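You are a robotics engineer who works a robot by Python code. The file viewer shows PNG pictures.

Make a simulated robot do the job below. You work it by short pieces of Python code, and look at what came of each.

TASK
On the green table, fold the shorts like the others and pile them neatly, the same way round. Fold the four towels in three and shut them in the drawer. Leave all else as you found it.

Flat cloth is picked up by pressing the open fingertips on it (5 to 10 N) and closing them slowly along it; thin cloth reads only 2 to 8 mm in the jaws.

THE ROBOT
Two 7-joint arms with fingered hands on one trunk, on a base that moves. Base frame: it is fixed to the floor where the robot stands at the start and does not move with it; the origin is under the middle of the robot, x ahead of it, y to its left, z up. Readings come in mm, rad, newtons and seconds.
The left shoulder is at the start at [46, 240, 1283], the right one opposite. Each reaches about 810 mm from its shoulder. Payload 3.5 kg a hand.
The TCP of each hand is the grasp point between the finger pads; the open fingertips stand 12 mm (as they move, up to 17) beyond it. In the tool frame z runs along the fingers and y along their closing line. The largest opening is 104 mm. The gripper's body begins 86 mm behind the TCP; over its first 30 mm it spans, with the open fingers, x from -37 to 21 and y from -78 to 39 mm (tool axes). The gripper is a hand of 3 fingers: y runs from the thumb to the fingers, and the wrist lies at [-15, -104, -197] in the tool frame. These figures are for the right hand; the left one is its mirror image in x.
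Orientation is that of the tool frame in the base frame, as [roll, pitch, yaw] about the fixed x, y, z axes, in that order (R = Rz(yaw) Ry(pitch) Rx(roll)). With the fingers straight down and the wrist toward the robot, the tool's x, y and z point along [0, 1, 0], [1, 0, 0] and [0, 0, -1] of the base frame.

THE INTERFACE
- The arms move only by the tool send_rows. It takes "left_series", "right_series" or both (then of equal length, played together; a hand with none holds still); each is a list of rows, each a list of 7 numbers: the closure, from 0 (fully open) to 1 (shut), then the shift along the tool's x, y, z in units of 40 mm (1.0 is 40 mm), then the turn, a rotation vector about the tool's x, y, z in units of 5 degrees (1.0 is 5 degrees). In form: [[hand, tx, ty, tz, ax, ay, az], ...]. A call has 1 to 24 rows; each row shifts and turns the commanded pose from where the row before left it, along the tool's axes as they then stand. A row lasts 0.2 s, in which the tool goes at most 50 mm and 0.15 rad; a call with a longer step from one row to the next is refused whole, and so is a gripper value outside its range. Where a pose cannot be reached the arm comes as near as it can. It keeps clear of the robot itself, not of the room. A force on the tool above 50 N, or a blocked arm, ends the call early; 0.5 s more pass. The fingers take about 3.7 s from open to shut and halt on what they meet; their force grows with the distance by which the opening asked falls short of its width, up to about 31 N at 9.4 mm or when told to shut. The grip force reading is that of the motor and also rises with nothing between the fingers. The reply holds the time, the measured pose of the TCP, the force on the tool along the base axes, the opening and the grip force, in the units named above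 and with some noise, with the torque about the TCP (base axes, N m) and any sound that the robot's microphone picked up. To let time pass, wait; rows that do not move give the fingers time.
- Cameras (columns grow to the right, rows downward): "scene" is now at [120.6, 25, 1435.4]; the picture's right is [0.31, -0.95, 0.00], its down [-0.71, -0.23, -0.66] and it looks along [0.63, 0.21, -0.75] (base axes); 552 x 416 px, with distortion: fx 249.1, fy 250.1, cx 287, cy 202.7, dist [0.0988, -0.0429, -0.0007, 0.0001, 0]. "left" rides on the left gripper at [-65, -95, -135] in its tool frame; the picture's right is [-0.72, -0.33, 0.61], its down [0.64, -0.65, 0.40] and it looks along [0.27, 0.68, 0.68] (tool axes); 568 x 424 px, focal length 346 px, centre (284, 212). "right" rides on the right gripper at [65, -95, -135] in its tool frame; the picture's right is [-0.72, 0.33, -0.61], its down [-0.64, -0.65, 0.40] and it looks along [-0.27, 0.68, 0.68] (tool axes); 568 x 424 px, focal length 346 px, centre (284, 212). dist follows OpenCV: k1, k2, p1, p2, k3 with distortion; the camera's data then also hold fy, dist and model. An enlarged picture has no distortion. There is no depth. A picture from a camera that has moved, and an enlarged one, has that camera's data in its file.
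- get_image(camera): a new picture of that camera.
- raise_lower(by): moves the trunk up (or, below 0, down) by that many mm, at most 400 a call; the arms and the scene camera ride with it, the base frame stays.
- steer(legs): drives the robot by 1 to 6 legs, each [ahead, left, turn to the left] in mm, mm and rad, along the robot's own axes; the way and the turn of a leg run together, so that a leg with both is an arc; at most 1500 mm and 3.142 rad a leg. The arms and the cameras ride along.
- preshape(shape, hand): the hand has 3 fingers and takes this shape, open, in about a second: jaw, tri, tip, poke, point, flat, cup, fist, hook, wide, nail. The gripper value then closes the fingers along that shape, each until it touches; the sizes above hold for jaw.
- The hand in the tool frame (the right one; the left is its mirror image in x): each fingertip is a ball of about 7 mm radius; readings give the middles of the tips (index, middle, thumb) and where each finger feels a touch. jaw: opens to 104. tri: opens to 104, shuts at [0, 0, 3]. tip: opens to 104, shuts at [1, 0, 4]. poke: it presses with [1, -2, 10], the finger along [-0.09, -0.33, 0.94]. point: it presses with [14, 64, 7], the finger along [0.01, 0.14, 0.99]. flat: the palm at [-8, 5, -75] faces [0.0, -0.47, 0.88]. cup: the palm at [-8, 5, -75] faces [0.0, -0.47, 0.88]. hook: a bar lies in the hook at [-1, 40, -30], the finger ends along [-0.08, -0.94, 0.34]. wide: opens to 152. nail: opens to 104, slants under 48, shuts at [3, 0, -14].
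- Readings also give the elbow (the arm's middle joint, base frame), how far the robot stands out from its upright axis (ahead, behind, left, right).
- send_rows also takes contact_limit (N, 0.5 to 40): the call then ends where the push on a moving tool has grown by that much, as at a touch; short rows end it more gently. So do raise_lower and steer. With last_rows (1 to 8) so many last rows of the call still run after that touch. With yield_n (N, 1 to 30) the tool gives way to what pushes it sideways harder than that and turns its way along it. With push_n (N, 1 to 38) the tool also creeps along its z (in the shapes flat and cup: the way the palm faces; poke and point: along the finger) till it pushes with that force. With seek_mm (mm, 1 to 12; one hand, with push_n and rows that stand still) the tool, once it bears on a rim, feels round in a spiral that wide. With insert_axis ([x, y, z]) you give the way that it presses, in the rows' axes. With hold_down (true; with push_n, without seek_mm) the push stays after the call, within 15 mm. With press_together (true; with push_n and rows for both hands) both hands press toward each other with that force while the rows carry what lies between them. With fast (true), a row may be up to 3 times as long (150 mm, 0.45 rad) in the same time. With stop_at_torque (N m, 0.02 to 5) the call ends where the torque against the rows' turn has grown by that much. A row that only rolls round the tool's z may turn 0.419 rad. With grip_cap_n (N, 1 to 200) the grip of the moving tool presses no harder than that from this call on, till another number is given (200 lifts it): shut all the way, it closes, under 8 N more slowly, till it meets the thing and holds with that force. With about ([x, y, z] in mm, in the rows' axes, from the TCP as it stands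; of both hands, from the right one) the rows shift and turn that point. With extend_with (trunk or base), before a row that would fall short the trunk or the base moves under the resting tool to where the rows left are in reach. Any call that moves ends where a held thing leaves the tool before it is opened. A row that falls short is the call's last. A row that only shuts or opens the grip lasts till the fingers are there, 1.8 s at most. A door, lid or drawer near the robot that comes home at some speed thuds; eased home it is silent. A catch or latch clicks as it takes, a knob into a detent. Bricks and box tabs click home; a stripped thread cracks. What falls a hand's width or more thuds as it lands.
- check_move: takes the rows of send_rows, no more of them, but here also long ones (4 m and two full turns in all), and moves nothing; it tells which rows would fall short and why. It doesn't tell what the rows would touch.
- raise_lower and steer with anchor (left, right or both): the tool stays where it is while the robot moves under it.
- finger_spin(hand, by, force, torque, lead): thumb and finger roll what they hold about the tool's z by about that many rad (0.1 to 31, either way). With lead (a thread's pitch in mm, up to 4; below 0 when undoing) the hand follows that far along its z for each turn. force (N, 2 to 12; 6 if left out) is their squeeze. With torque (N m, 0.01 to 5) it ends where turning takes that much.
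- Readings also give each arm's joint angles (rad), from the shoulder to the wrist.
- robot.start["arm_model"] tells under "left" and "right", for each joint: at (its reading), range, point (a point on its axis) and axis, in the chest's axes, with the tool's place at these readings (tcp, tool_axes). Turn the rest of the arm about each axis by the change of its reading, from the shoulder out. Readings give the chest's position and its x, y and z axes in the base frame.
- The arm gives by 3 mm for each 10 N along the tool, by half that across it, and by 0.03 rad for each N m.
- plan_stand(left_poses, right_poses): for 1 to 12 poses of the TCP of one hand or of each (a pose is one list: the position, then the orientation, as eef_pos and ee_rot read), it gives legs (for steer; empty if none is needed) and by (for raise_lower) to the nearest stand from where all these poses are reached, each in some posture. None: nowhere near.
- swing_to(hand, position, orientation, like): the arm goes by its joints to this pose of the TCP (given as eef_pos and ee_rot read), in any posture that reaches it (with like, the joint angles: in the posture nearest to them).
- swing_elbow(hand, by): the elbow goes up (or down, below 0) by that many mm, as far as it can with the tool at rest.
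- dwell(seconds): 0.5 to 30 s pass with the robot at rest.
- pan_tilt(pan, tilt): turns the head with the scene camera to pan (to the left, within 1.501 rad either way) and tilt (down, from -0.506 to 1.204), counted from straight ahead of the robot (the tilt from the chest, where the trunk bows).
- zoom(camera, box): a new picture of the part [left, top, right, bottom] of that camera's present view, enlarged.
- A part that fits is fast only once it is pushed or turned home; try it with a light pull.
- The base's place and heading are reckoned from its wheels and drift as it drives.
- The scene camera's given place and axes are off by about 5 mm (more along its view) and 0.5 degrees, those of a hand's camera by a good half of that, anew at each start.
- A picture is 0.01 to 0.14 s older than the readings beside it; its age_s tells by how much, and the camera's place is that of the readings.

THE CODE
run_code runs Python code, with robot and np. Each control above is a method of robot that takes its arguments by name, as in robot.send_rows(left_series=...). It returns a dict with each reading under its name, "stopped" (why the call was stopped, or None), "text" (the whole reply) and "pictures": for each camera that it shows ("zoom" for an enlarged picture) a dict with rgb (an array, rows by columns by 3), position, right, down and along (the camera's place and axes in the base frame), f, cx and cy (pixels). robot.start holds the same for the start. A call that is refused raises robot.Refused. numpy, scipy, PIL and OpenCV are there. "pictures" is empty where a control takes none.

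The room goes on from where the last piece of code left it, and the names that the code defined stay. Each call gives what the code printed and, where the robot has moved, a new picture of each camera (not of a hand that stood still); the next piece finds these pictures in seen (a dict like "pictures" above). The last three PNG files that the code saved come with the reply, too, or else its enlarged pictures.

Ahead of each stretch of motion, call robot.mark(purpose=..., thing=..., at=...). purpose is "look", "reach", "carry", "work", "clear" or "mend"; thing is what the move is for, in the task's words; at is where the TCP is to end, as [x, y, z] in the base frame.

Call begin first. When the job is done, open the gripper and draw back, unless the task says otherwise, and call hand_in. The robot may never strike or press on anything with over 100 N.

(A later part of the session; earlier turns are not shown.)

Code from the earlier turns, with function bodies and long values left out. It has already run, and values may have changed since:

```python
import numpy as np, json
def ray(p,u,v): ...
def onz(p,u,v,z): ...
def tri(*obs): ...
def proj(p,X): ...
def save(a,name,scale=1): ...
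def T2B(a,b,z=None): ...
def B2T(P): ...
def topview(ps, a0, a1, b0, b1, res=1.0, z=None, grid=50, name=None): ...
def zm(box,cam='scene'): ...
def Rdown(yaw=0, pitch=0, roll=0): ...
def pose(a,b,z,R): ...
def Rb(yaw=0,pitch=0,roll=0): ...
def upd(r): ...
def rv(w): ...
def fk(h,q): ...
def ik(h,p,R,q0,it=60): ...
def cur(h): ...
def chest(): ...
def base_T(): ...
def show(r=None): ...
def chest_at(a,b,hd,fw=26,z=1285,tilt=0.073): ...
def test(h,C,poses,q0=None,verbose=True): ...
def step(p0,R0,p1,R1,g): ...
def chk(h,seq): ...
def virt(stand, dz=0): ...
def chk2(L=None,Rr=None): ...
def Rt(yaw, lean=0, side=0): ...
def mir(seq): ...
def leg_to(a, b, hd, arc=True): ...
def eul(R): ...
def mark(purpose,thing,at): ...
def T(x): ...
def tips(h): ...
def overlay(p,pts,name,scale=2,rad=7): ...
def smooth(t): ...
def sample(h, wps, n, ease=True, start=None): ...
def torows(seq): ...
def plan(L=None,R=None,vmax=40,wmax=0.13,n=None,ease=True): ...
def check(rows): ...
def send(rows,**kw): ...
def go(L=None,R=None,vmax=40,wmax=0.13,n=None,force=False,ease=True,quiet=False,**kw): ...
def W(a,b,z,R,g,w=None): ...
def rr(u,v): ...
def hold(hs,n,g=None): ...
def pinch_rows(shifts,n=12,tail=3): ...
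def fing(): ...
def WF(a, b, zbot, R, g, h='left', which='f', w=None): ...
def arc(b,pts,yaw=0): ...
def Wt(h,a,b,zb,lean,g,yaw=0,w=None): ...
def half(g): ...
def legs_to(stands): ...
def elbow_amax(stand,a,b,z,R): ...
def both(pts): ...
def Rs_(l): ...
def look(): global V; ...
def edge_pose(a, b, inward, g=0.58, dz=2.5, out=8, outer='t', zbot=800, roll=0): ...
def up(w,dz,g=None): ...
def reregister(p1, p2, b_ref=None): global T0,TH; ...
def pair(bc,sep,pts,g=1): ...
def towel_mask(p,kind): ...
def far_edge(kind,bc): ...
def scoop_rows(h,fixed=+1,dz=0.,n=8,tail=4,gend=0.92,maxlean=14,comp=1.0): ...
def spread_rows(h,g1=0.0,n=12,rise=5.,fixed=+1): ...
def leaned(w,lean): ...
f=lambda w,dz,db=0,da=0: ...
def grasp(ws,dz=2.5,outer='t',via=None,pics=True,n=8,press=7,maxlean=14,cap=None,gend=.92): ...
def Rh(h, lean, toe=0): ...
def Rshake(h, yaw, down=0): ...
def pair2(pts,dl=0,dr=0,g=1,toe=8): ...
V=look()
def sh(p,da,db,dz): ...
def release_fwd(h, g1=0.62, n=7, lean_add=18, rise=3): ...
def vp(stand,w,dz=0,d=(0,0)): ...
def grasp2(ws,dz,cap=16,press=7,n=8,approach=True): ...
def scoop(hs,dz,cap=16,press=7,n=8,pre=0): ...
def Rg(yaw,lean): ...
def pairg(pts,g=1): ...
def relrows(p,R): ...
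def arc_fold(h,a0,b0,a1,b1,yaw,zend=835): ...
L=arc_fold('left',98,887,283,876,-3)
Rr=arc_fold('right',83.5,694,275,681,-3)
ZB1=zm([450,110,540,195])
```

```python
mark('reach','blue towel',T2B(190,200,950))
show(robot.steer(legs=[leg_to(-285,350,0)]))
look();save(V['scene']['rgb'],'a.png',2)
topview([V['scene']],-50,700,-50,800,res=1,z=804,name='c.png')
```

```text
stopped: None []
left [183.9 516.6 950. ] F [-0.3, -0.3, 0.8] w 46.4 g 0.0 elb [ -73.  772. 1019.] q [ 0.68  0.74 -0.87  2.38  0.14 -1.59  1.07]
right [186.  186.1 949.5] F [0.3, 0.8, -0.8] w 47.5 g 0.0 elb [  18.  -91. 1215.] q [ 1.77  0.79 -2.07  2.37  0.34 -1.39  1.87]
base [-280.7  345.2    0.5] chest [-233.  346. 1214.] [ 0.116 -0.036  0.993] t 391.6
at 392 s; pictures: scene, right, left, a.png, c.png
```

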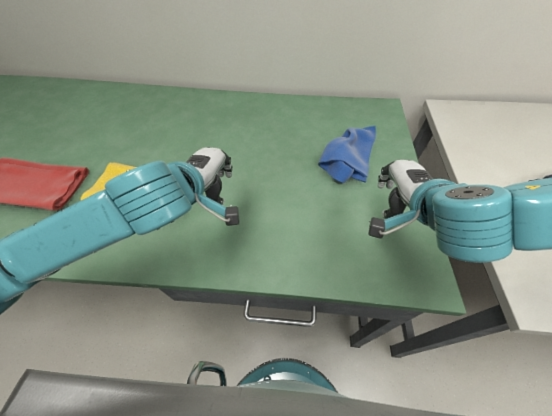

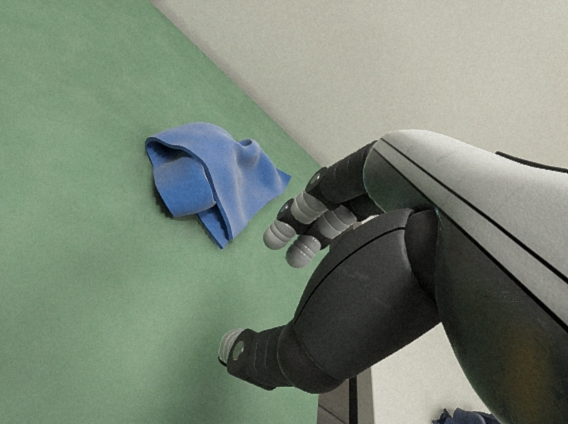

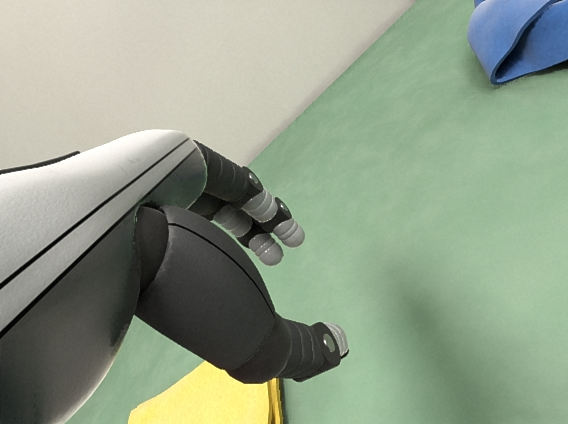

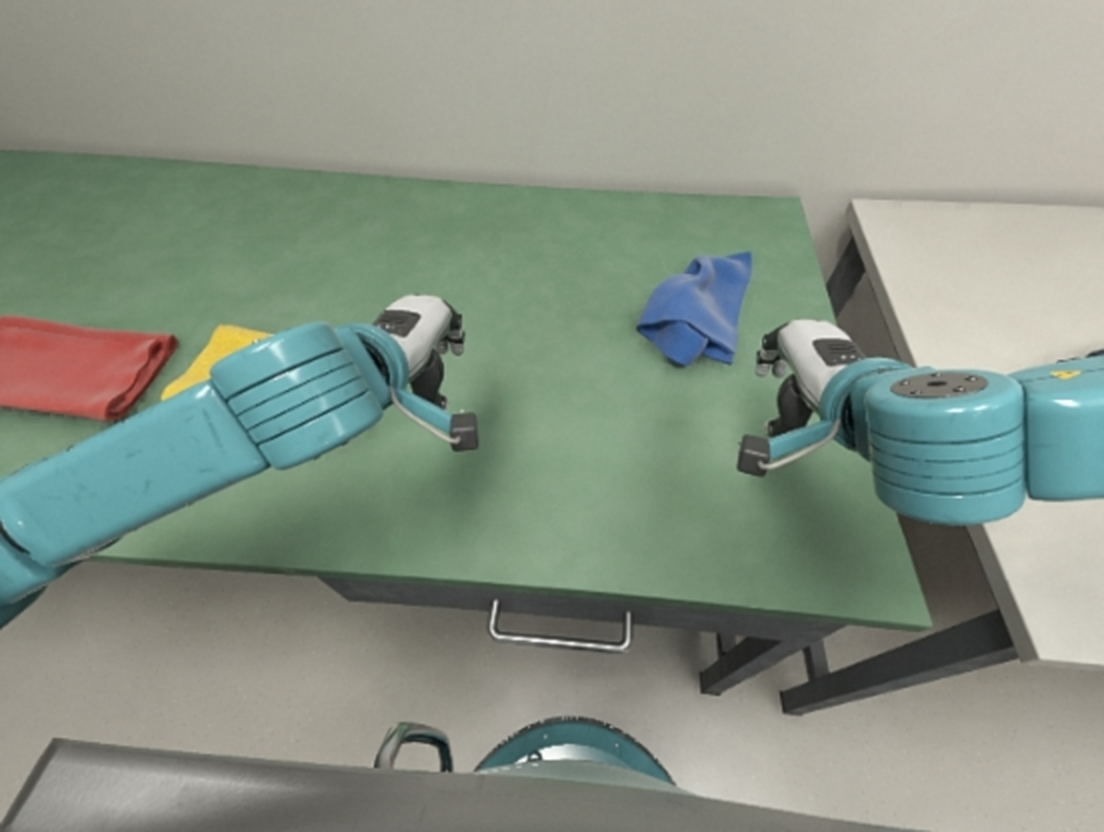

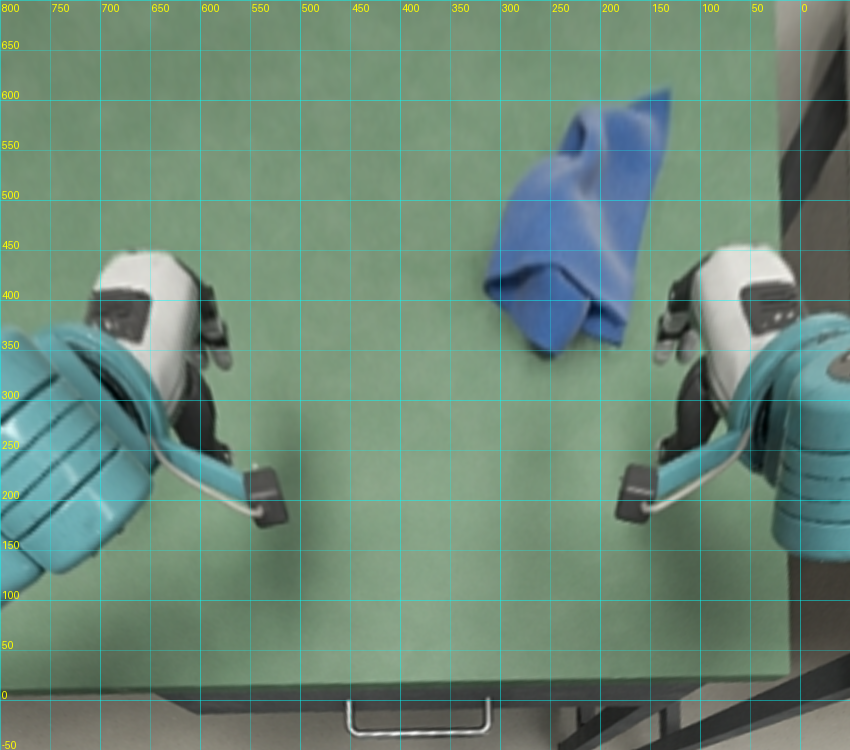

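```python
ZS=zm([305,120,397,190]);save(ZS['rgb'],'a.png',2)
ZR=zm([125,115,305,255],'right');save(ZR['rgb'],'b.png',2)
print(B2T(np.array(ZR['position'])),B2T(np.array(ZS['position'])))
```

```text
[  58.10490824  248.90716121 1054.6       ] [-136.22895759  353.73677816 1355.4       ]
at 392 s; pictures: a.png, b.png
```

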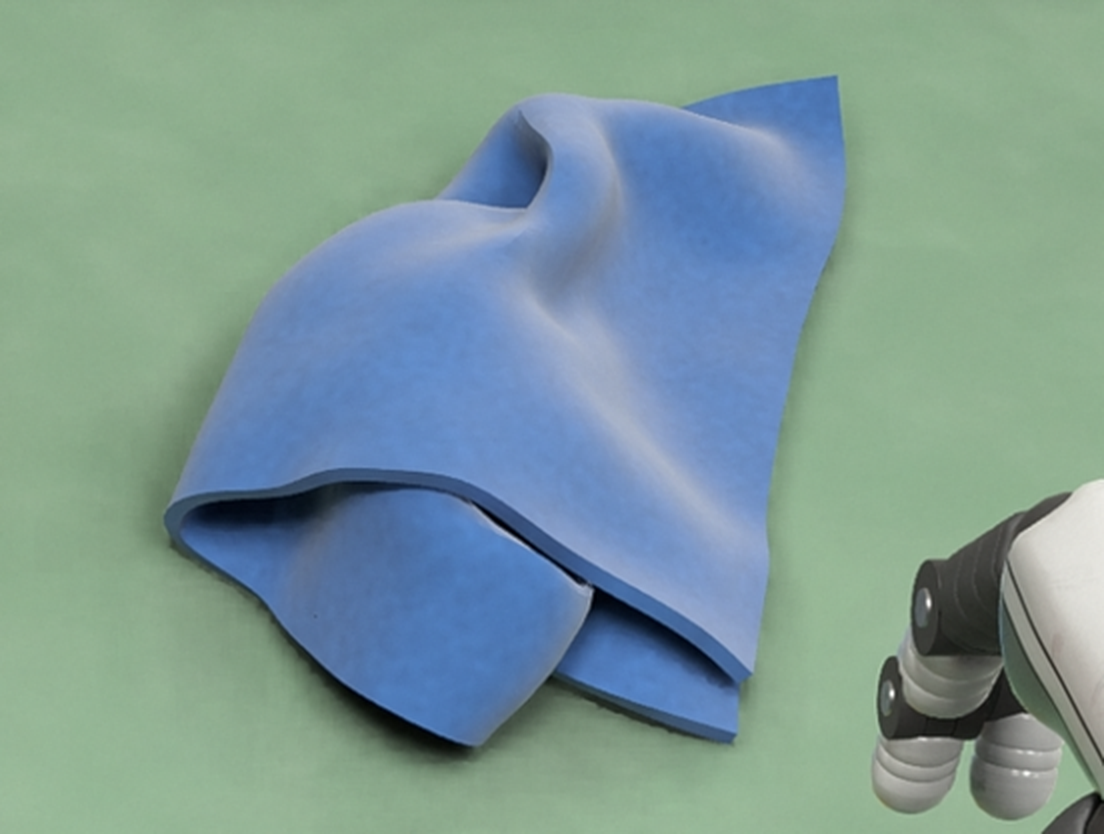

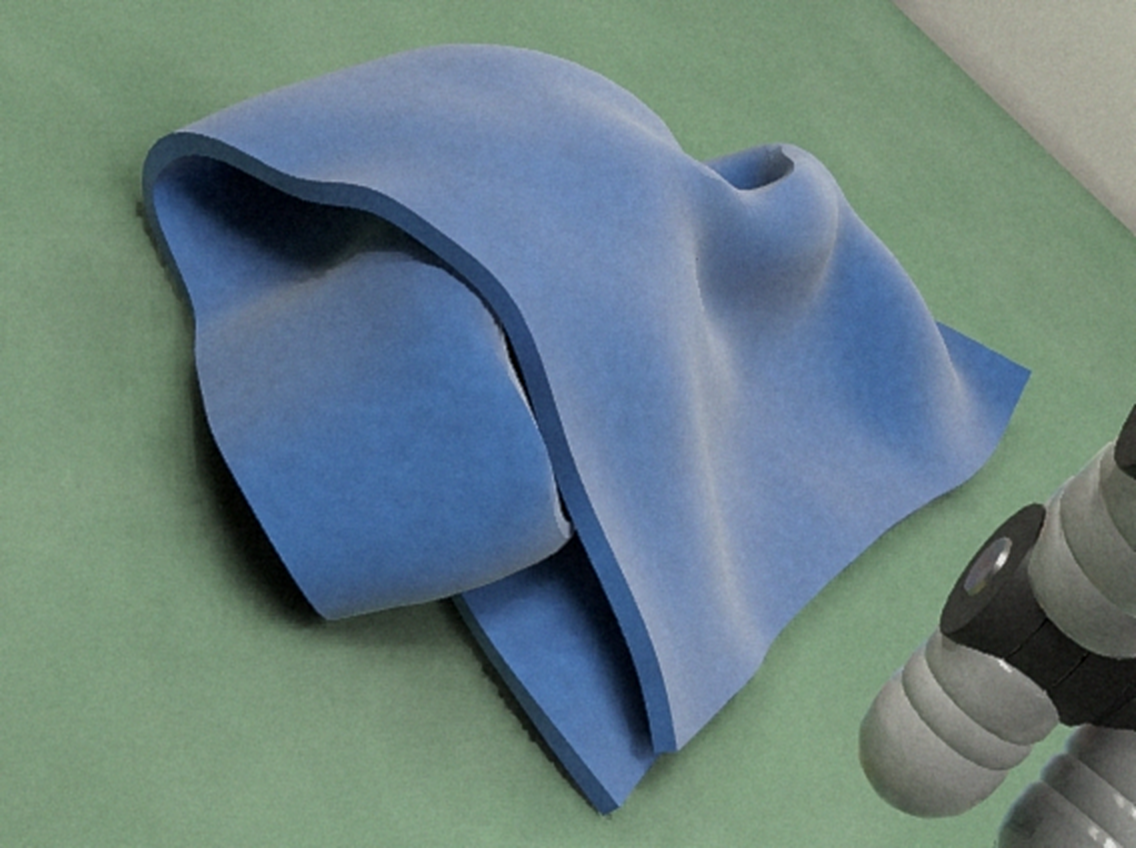

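```python
def tt(a,b):
    X,e=tri((ZS,a[0]/2,a[1]/2),(ZR,b[0]/2,b[1]/2));return B2T(X).round(1),e
print('C1',tt((751,675),(677,748)));print('C3',tt((736,737),(620,805)));print('C4',tt((836,76),(1030,372)));print('C2',tt((472,745),(330,618)))
print('loop',tt((172,503),(175,133)))
for nm,p,uv in(('C3 S',ZS,(736,737)),('C3 R',ZR,(620,805)),('C4 S',ZS,(836,76)),('C4 R',ZR,(1030,372))):
    print(nm,B2T(onz(p,uv[0]/2,uv[1]/2,804.5)).round(1))
# edge profile: match the top rim of the long edge in both views
eS=np.array([(751,675),(700,630),(650,596),(600,567),(550,537),(500,500),(450,477),(400,470),(350,468),(300,480)])/2
eR=np.array([(677,748),(662,680),(642,615),(612,545),(580,470),(556,400),(530,325),(495,275),(440,230),(390,197),(340,183),(295,177)])/2
t=np.linspace(0,len(eR)-1,400);eRi=np.stack([np.interp(t,range(len(eR)),eR[:,k]) for k in(0,1)],1)
for s in eS:
    best=min((tri((ZS,*s),(ZR,*r)) for r in eRi),key=lambda x:x[1][0]);print(B2T(best[0]).round(1),best[1])
# using the earlier view from the left
print('C1 3 views',[B2T(tri((ZB1,836/2,660/2),(p,u/2,v/2))[0]).round(1) for p,u,v in((ZS,751,675),(ZR,677,748))])
print('C3 3 views',[B2T(tri((ZB1,817/2,710/2),(p,u/2,v/2))[0]).round(1) for p,u,v in((ZS,736,737),(ZR,620,805))])
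```

```text
C1 (array([382.3, 166.5, 795.6]), [2.3, 2.3])
C3 (array([373.2, 167.7, 782.7]), [2.3, 2.3])
C4 (array([604.8, 125.9, 807.6]), [4.1, 4.1])
C2 (array([370.8, 232.7, 775.3]), [1.6, 1.6])
loop (array([415.8, 313.3, 806.8]), [0.9, 0.9])
C3 S [353.  177.1 804.5]
C3 R [348.8 172.  804.5]
C4 S [608.2 129.  804.5]
C4 R [613.4 119.8 804.5]
[356.  178.1 823.3] [0.0, 0.0]
[366.  190.1 826.6] [0.0, 0.0]
[373.1 202.  829.4] [0.0, 0.0]
[375.4 214.9 835.5] [0.0, 0.0]
[373.4 228.8 846.2] [0.0, 0.0]
[379.6 241.1 850.6] [0.0, 0.0]
[389.2 251.8 847.5] [0.0, 0.0]
[394.  262.9 844. ] [0.1, 0.1]
[397.9 274.2 839.7] [0.0, 0.0]
[402.1 284.9 830.4] [0.0, 0.0]
C1 3 views [array([368. , 173.8, 809.8]), array([374.1, 166.5, 803. ])]
C3 3 views [array([358.1, 175.2, 798.8]), array([364.3, 168. , 791.7])]
at 392 s; pictures: none, as the robot has not moved
```

```python
for stand in [(-285,230,0),(-285,160,0),(-285,300,-15),(-285,345,-20)]:
  for yaw in (5,22):
    pre=W(300,180,865,Rg(yaw,42),.6);gp=W(378,195,832,Rg(yaw,45),.6)
    print(stand,yaw,chk2([vp(stand,pre),vp(stand,gp),vp(stand,gp,80)],None)[:250])
```

```text
(-285, 230, 0) 5 every row is in reach
(-285, 230, 0) 22 left hand would fall short: row 2, 3 (row 2: joint 2 at its end (1 is at the shoulder); short by 46.0 mm and 0.035 rad; another posture of the arm reaches the last pose; with extend_with the robot looks for a place from which the rows are in reach)
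(-285, 160, 0) 5 every row is in reach
(-285, 160, 0) 22 every row is in reach
(-285, 300, -15) 5 every row is in reach
(-285, 300, -15) 22 left hand would fall short: row 2 (row 2: joint 2 at its end (1 is at the shoulder); short by 21.0 mm and 0.017 rad; another posture of the arm reaches the last pose; with extend_with the robot looks for a place from which the rows are in reach)
(-285, 345, -20) 5 every row is in reach
(-285, 345, -20) 22 left hand would fall short: row 2, 3 (row 2: joint 2 at its end (1 is at the shoulder); short by 44.0 mm and 0.035 rad; another posture of the arm reaches the last pose; with extend_with the robot looks for a place from which the rows are in reach)
at 392 s; pictures: scene
```

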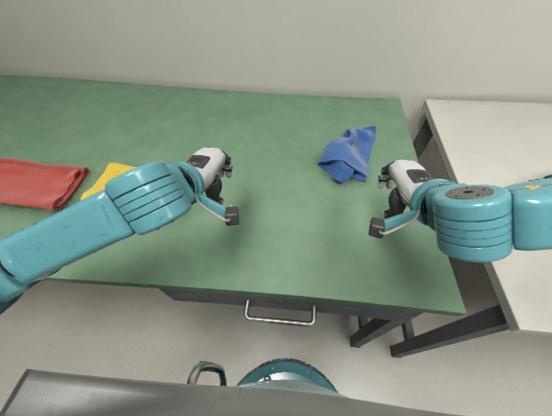

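```python
mark('reach','blue towel',T2B(305,182,862))
show(robot.steer(legs=[leg_to(-285,265,-15)]))
go([W(250,235,915,Rg(0,28),.6),W(305,182,862,Rg(8,42),.62)],None,vmax=36)
look();save(V['left']['rgb'],'a.png',2);save(V['right']['rgb'],'b.png',2)
```

```text
stopped: None []
left [208.9 305.9 950.1] F [-0.3, 0.5, 0.3] w 46.4 g 0.1 elb [  30.  622. 1019.] q [ 0.68  0.74 -0.87  2.38  0.14 -1.59  1.07]
right [122.4 -13.2 949.2] F [0.8, 0.5, -0.7] w 47.5 g 0.0 elb [-113. -235. 1215.] q [ 1.77  0.79 -2.07  2.37  0.34 -1.39  1.87]
base [-283.8  267.2  -15.2] chest [-239.  253. 1214.] [ 0.101 -0.067  0.993] t 393.2
stopped: None []
left [304.4 181.7 862.7] F [0.3, 0.5, 0.7] w 39.5 g 0.0 elb [ 23. 436. 971.] q [ 0.74  0.1  -1.21  1.38 -0.77 -1.5   1.59]
right [122.3 -12.9 949.5] F [0.1, 0.7, -0.7] w 47.5 g 0.0 elb [-113. -235. 1215.] q [ 1.77  0.79 -2.07  2.37  0.34 -1.39  1.87]
base [-283.9  267.   -15.2] chest [-239.  253. 1214.] [ 0.101 -0.066  0.993] t 395.0
at 395 s; pictures: scene, right, left, a.png, b.png
```

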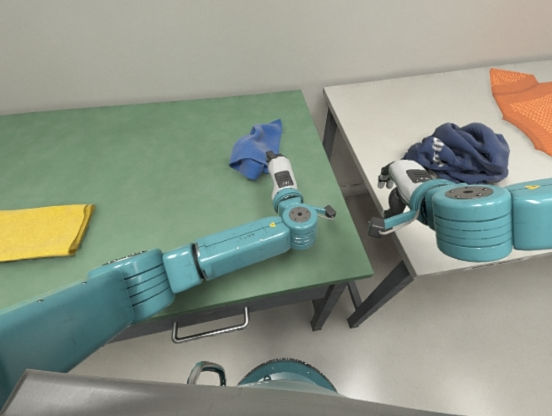

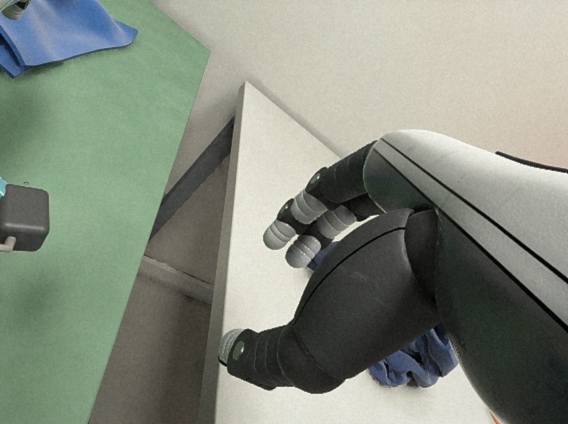

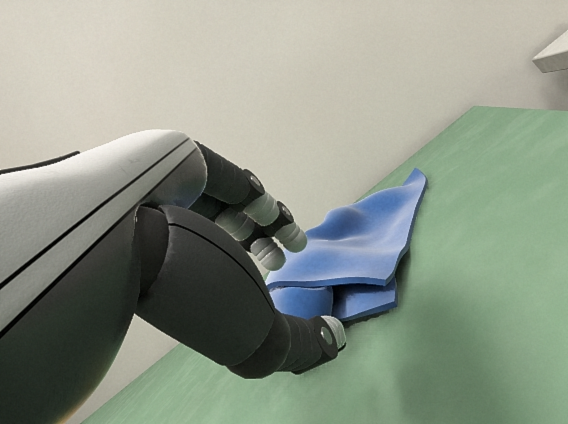

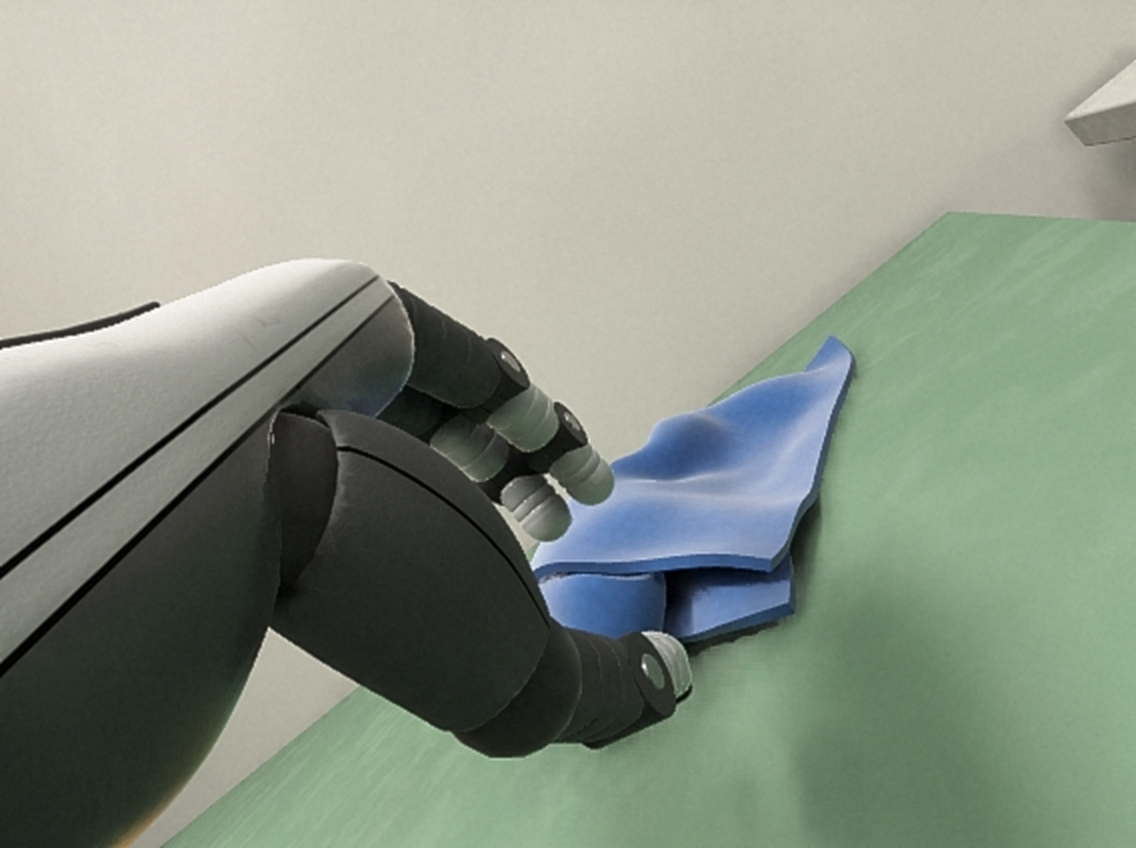

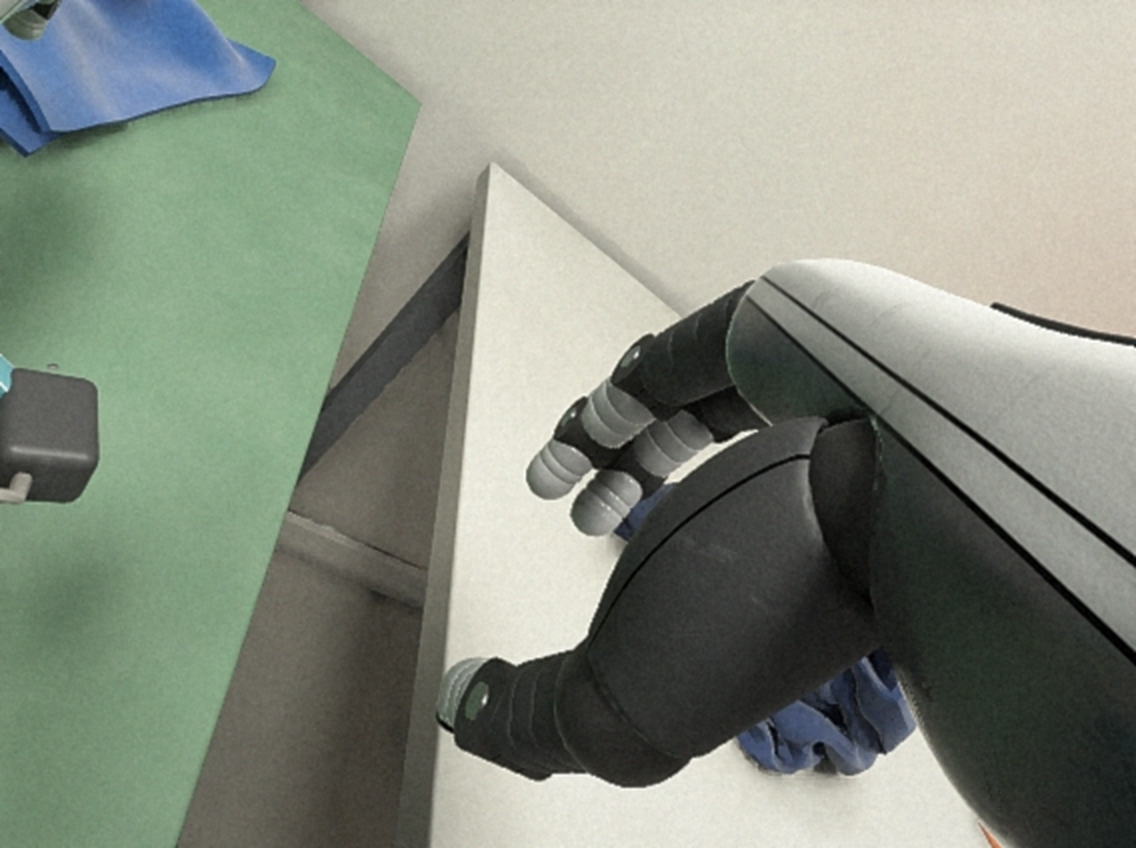

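```python
ZL=zm([300,245,420,335],'left');save(ZL['rgb'],'a.png',2)
ZR2=zm([0,25,95,96],'right');save(ZR2['rgb'],'b.png',2)
```

```text
at 395 s; pictures: a.png, b.png
```

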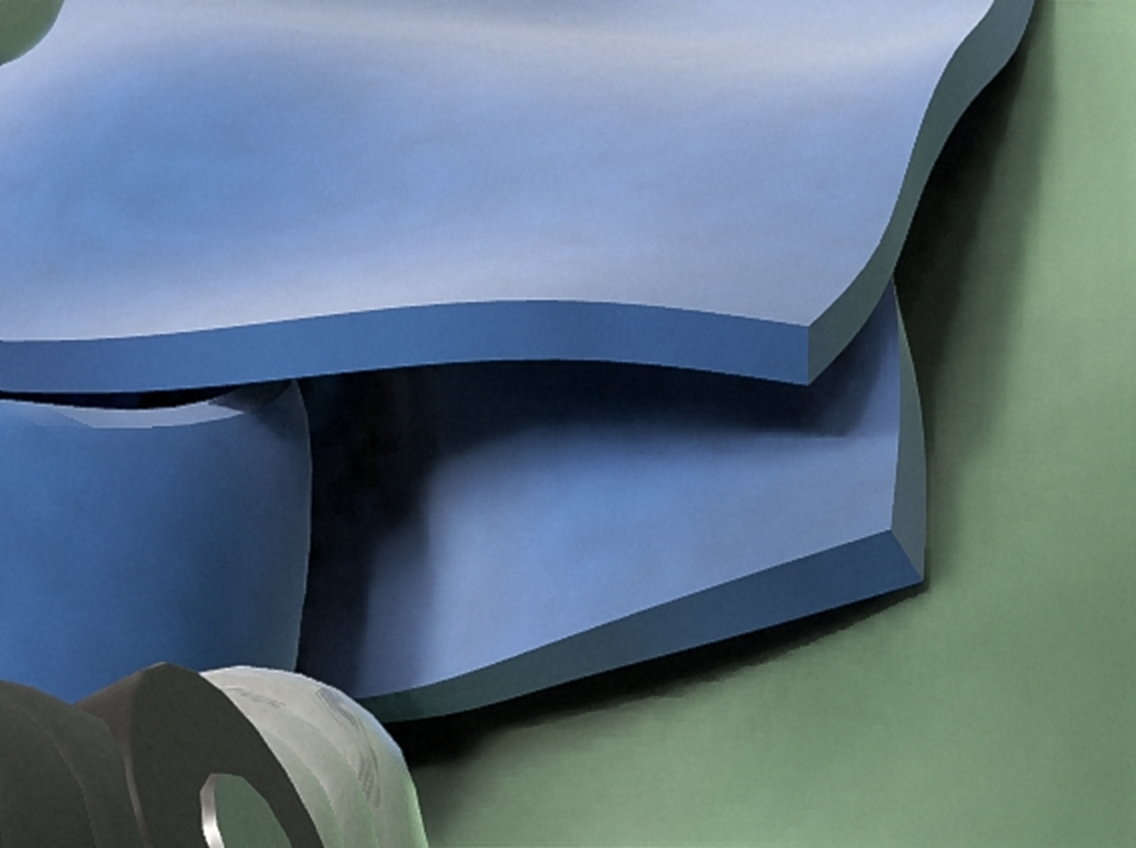

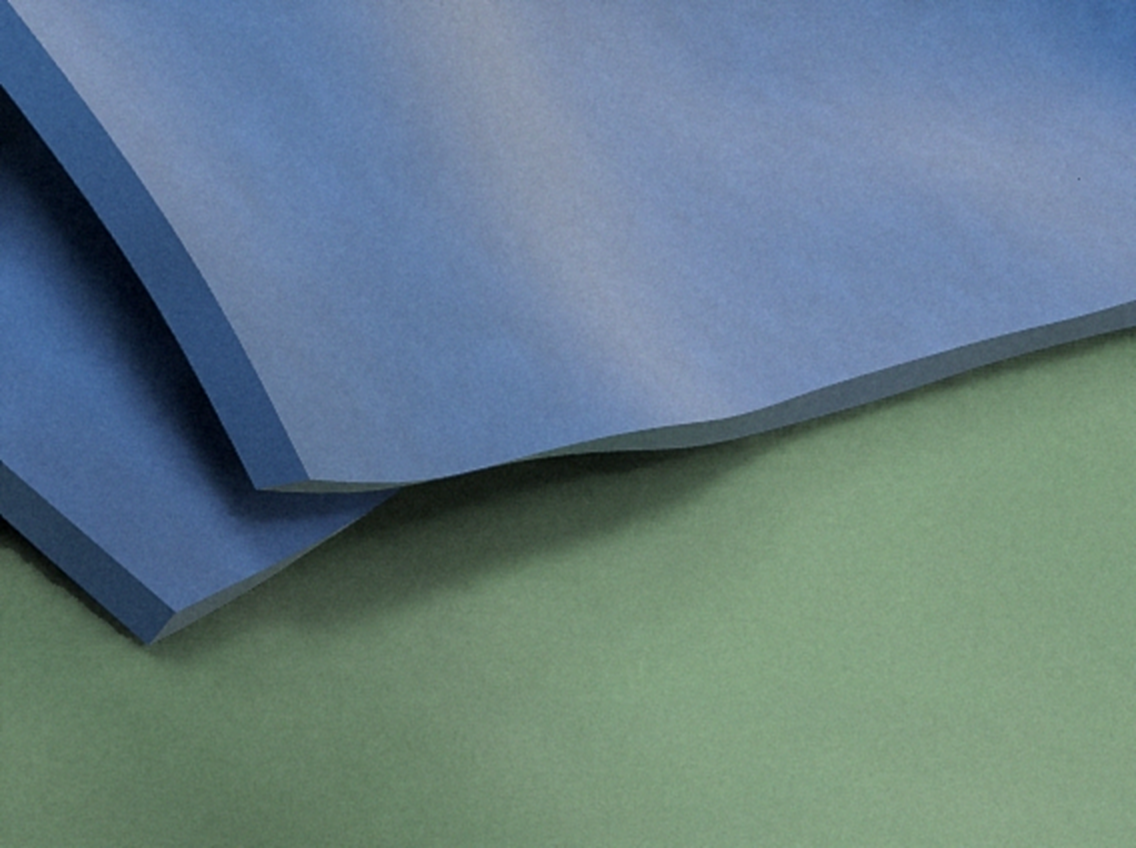

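```python
def t2(a,b):
    X,e=tri((ZL,a[0]/2,a[1]/2),(ZR2,b[0]/2,b[1]/2));return B2T(X).round(1),e
print('C1 top',t2((808,325),(310,480)),'bot',t2((807,384),(255,488)))
print('C3 top',t2((890,529),(175,611)),'bot',t2((923,581),(147,645)), B2T(onz(ZL,923/2,581/2,800)),B2T(onz(ZR2,147/2,645/2,800)))
eL=np.array([(807,384),(700,370),(600,360),(500,360),(400,368),(300,379),(200,388)])/2
eR=np.array([(255,488),(215,410),(175,335),(130,262),(80,190),(30,122),(0,85)])/2
t=np.linspace(0,len(eR)-1,400);eRi=np.stack([np.interp(t,range(len(eR)),eR[:,k]) for k in(0,1)],1)
for s in eL:
    best=min((tri((ZL,*s),(ZR2,*r)) for r in eRi),key=lambda x:x[1][0]);print(B2T(best[0]).round(1),best[1])
for u,v in((300,650),(310,480),(300,385)): print([B2T(onz(ZL,u/2,v/2,z)).round() for z in(808,820,835)])
print([B2T(x).round(1) for x in tips('left')])
```

```text
C1 top (array([367.4, 170.9, 809.7]), [3.5, 3.5]) bot (array([368.2, 174.2, 805.7]), [3.5, 3.5])
C3 top (array([360.1, 173.8, 797.2]), [3.5, 3.5]) bot (array([360.7, 174.8, 792.4]), [3.5, 3.5]) [349.2999757  167.10479527 800.        ] [347.96398657 174.63119935 800.        ]
[368.2 174.2 805.7] [3.5, 3.5]
[347.5 170.  819.8] [2.0, 2.0]
[330.8 166.7 831. ] [0.8, 0.8]
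[325.6 168.4 836.7] [0.0, 0.0]
[336.2 178.4 836. ] [0.0, 0.0]
[341.8 186.8 837.2] [0.0, 0.0]
[340.9 191.8 841. ] [0.2, 0.2]
[array([376., 220., 808.]), array([347., 203., 820.]), array([310., 183., 835.])]
[array([406., 224., 808.]), array([373., 207., 820.]), array([331., 186., 835.])]
[array([429., 230., 808.]), array([393., 212., 820.]), array([347., 190., 835.])]
[array([327.6, 179.3, 878. ]), array([325.2, 196.4, 877.2]), array([285.7, 179.6, 841.9])]
at 395 s; pictures: none, as the robot has not moved
```

```python
print(B2T(onz(ZL,807/2,384/2,813.3)),[B2T(onz(ZL,500/2,360/2,z)).round() for z in (818,823,828)])
Rp=Rg(12,52)
L=[WF(335,179,812,Rp,.64,'left','t'),WF(358,183,809,Rp,.64,'left','t'),WF(379,186,809,Rp,.64,'left','t')]
print(B2T(L[-1][0]))
mark('reach','blue towel',L[-1][0])
go(L,None,vmax=14)
print([B2T(x).round(1) for x in tips('left')])
look();save(zm([230,190,430,380],'left')['rgb'],'a.png',2);save(zm([0,10,120,110],'right')['rgb'],'b.png',1.5)
```

```text
[354.00422488 165.5597309  813.3       ] [array([377., 190., 818.]), array([363., 185., 823.]), array([349., 179., 828.])]
[392.7786198  188.92873605 841.40263176]
stopped: None []
left [393.2 189.1 840.1] F [0.4, 0.3, 0.7] w 38.0 g 0.1 elb [  45.  366. 1016.] q [ 0.96 -0.09 -1.44  0.65 -0.72 -1.33  2.03]
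right [122.3 -13.1 949.2] F [0.3, 0.5, 0.0] w 47.5 g 0.0 elb [-113. -235. 1215.] q [ 1.77  0.79 -2.07  2.37  0.34 -1.39  1.87]
base [-283.9  267.   -15.2] chest [-239.  253. 1214.] [ 0.101 -0.066  0.993] t 397.3
[array([412.9, 187.3, 858.1]), array([409.9, 203.8, 857.1]), array([379.4, 186. , 816.3])]
at 397 s; pictures: scene, left, a.png, b.png
```

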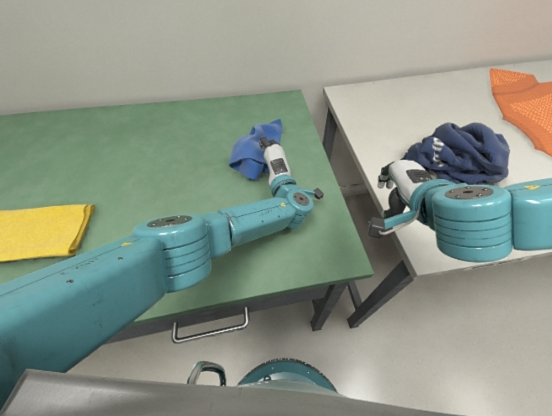

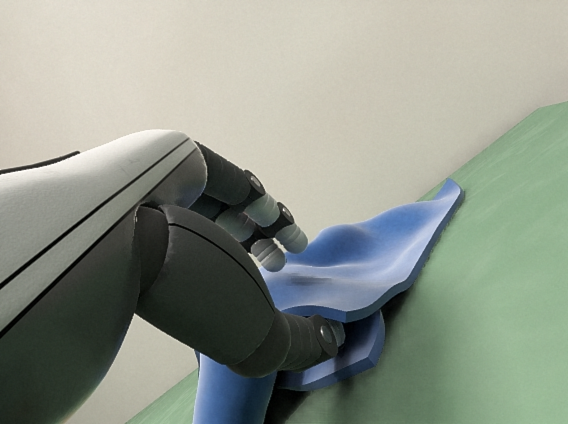

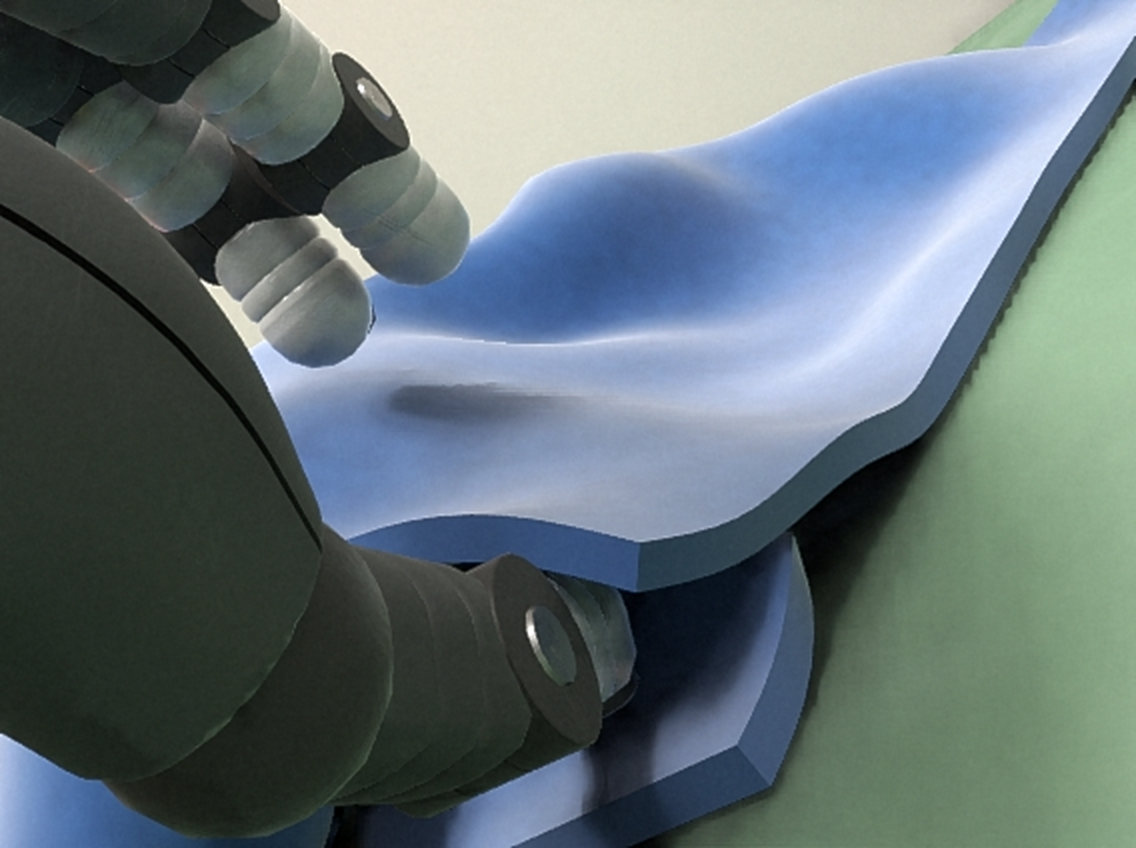

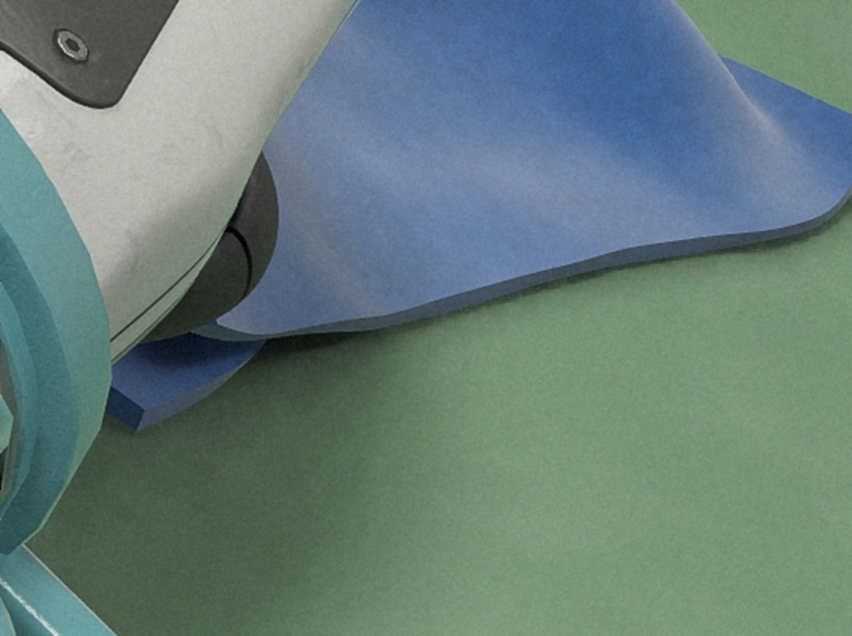

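```python
mark('work','blue towel',cur('left')[0])
rows=[[.64+.36*(i+1)/7,0,-8/40/7,0,0,0,0] for i in range(7)]+[[1,0,0,0,0,0,0]]*4
show(send({'left':rows},grip_cap_n=16));fing()
look();save(zm([230,190,430,380],'left')['rgb'],'a.png',2)
```

```text
stopped: None []
left [388.4 187.6 834.1] F [0.9, 0.0, 0.6] w 0.0 g 15.8 elb [  41.  363. 1014.] q [ 0.95 -0.11 -1.45  0.62 -0.72 -1.33  2.05]
right [122.3 -13.1 949.4] F [0.4, 0.4, -0.4] w 47.5 g 0.0 elb [-113. -235. 1215.] q [ 1.77  0.79 -2.07  2.37  0.34 -1.39  1.87]
base [-283.9  267.   -15.2] chest [-239.  253. 1214.] [ 0.101 -0.066  0.993] t 399.6
left_fingertips: [[-4.8, 4.3, 5.5], [10.3, 1.4, 3.3], [0.7, -10.0, 4.0]]
right_fingertips: [[6.1, 30.8, 3.6], [-11.3, 31.2, 3.6], [0.2, -30.8, 3.4]]
at 400 s; pictures: scene, left, a.png
```

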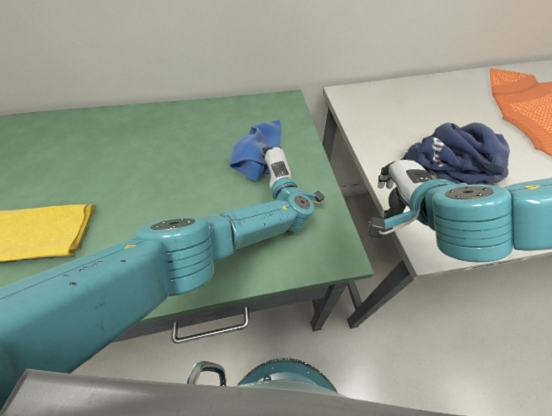

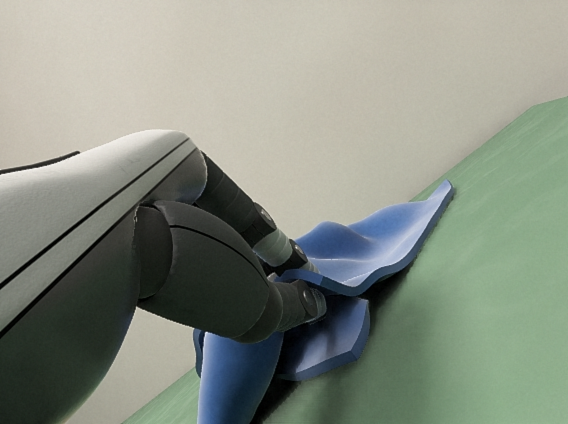

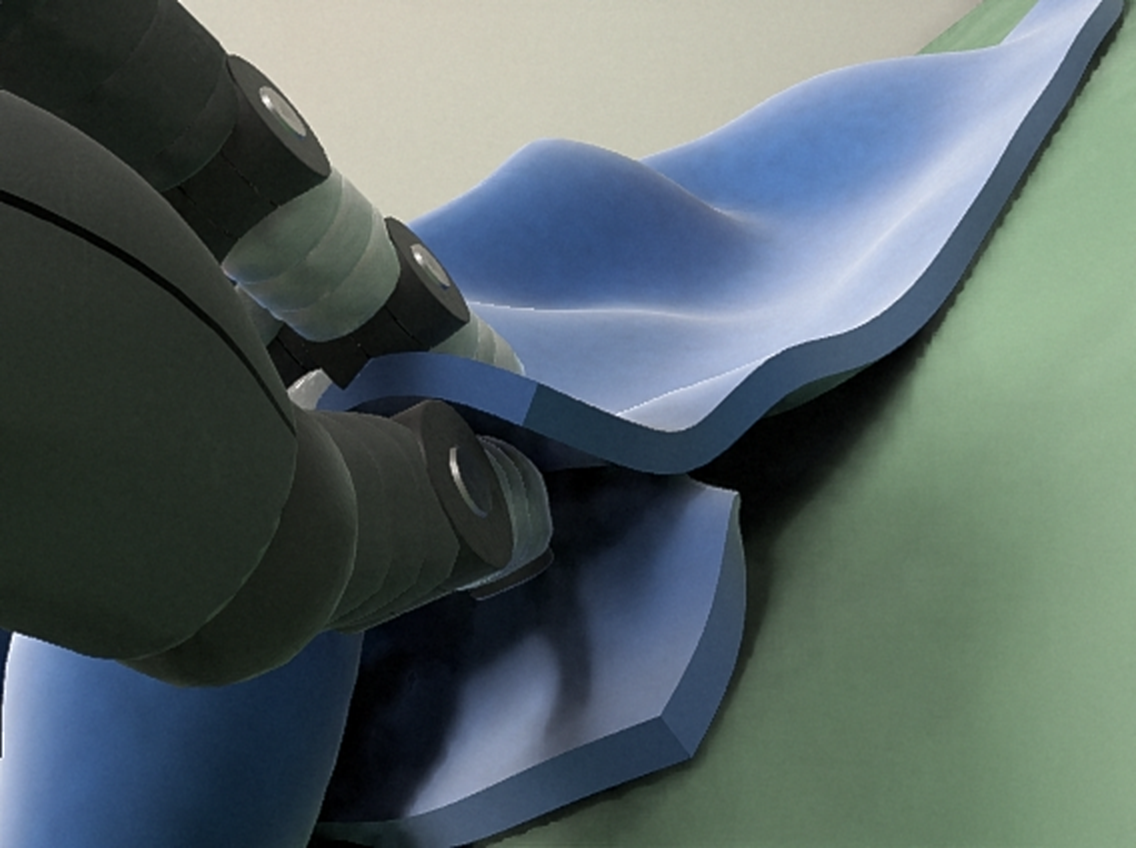

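```python
mark('carry','blue towel',T2B(-65,470,1195))
L=[W(360,190,920,Rg(8,42),1),W(295,185,1070,Rg(0,34),1),W(255,175,1195,Rg(-5,32),1)]
go(L,None,vmax=34);fing()
look();save(V['scene']['rgb'],'a.png',2);save(V['left']['rgb'],'b.png',1.5)
```

```text
stopped: None []
left [ 254.6  175.9 1195. ] F [0.4, 0.0, -0.4] w 0.0 g 16.3 elb [ 145.  454. 1203.] q [ 1.63  0.27 -1.18  2.    0.35 -2.01  1.32]
right [122.4 -13.1 949.2] F [0.2, 0.4, -0.8] w 47.5 g 0.1 elb [-113. -235. 1214.] q [ 1.77  0.79 -2.07  2.37  0.35 -1.39  1.87]
base [-283.9  267.   -15.2] chest [-238.  253. 1213.] [ 0.102 -0.067  0.992] t 403.3
left_fingertips: [[-2.6, 3.2, 4.6], [10.5, 0.9, 3.8], [2.3, -11.3, 3.9]]
right_fingertips: [[6.1, 30.8, 3.6], [-11.3, 31.2, 3.6], [0.2, -30.8, 3.4]]
at 404 s; pictures: scene, left, a.png, b.png
```

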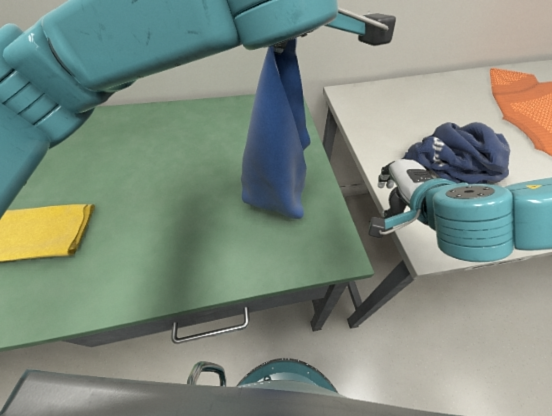

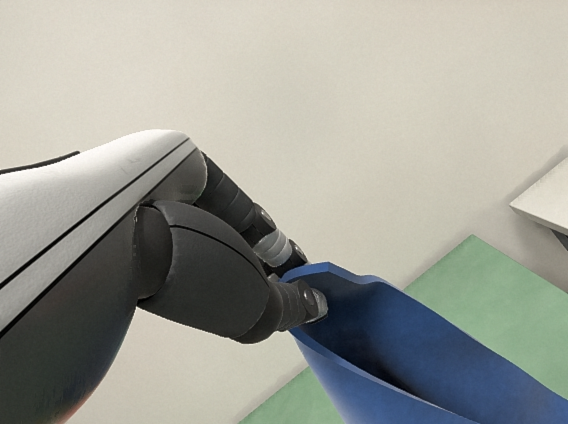

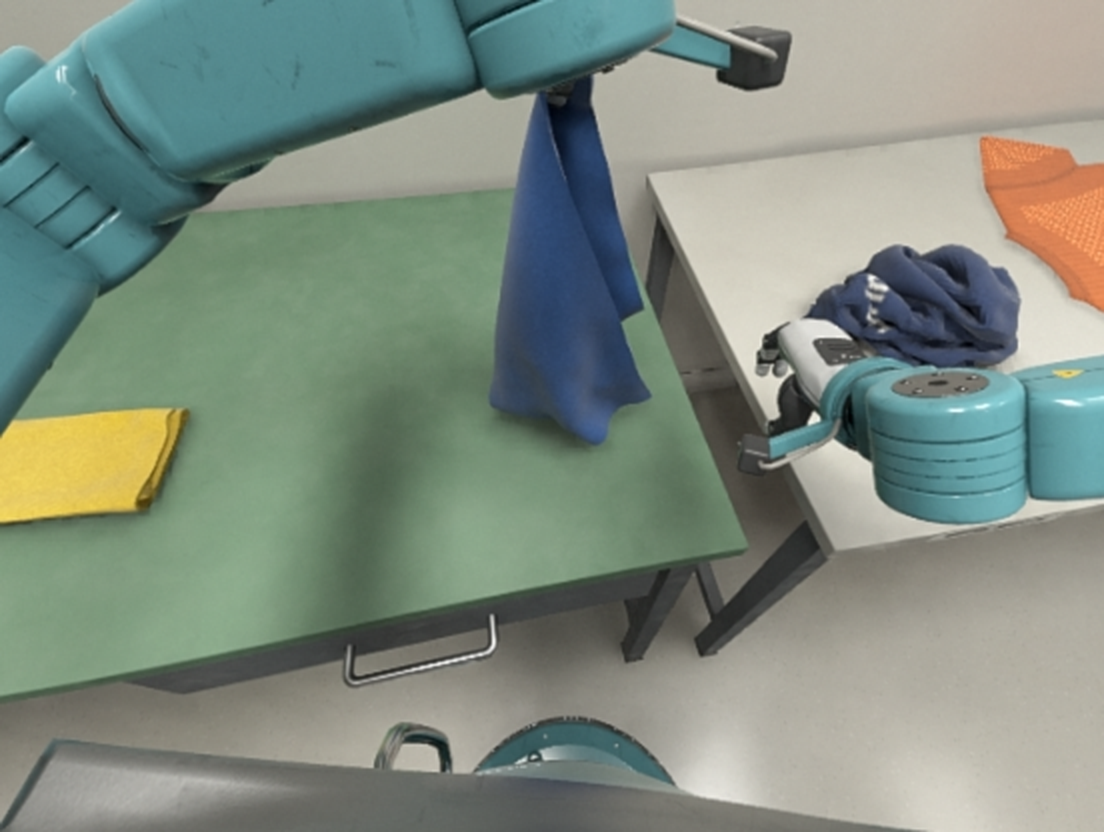

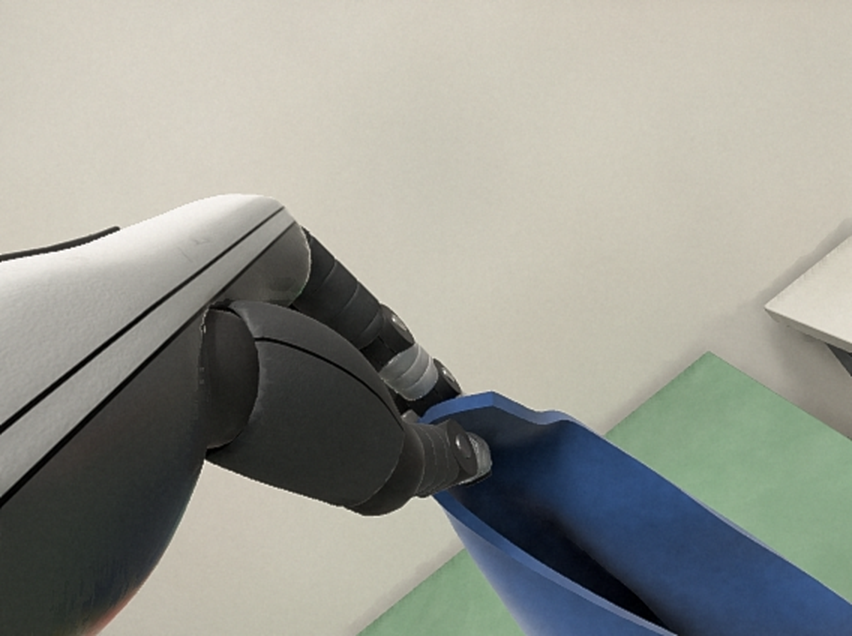

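```python
show(robot.steer(legs=[leg_to(-640,400,0)]));fing()
look();save(V['scene']['rgb'],'a.png',2);save(V['left']['rgb'],'b.png',1.5);save(V['right']['rgb'],'c.png',1.5)
```

```text
stopped: None []
left [-106.1  458.5 1195.3] F [0.3, 0.0, 0.0] w 0.0 g 15.8 elb [-286.  695. 1203.] q [ 1.63  0.27 -1.17  2.    0.35 -2.01  1.32]
right [-181.   240.5  949.7] F [0.0, 0.4, -0.5] w 47.5 g 0.1 elb [-346.  -38. 1214.] q [ 1.77  0.79 -2.07  2.37  0.35 -1.39  1.87]
base [-6.441e+02  3.922e+02  6.000e-01] chest [-601.  397. 1213.] [ 0.116 -0.036  0.993] t 409.8
left_fingertips: [[-3.0, 2.4, 3.9], [11.7, 2.1, 4.0], [2.3, -11.3, 3.9]]
right_fingertips: [[6.1, 30.8, 3.6], [-11.3, 31.2, 3.6], [0.2, -30.8, 3.4]]
at 411 s; pictures: scene, right, left, a.png, b.png, c.png
```

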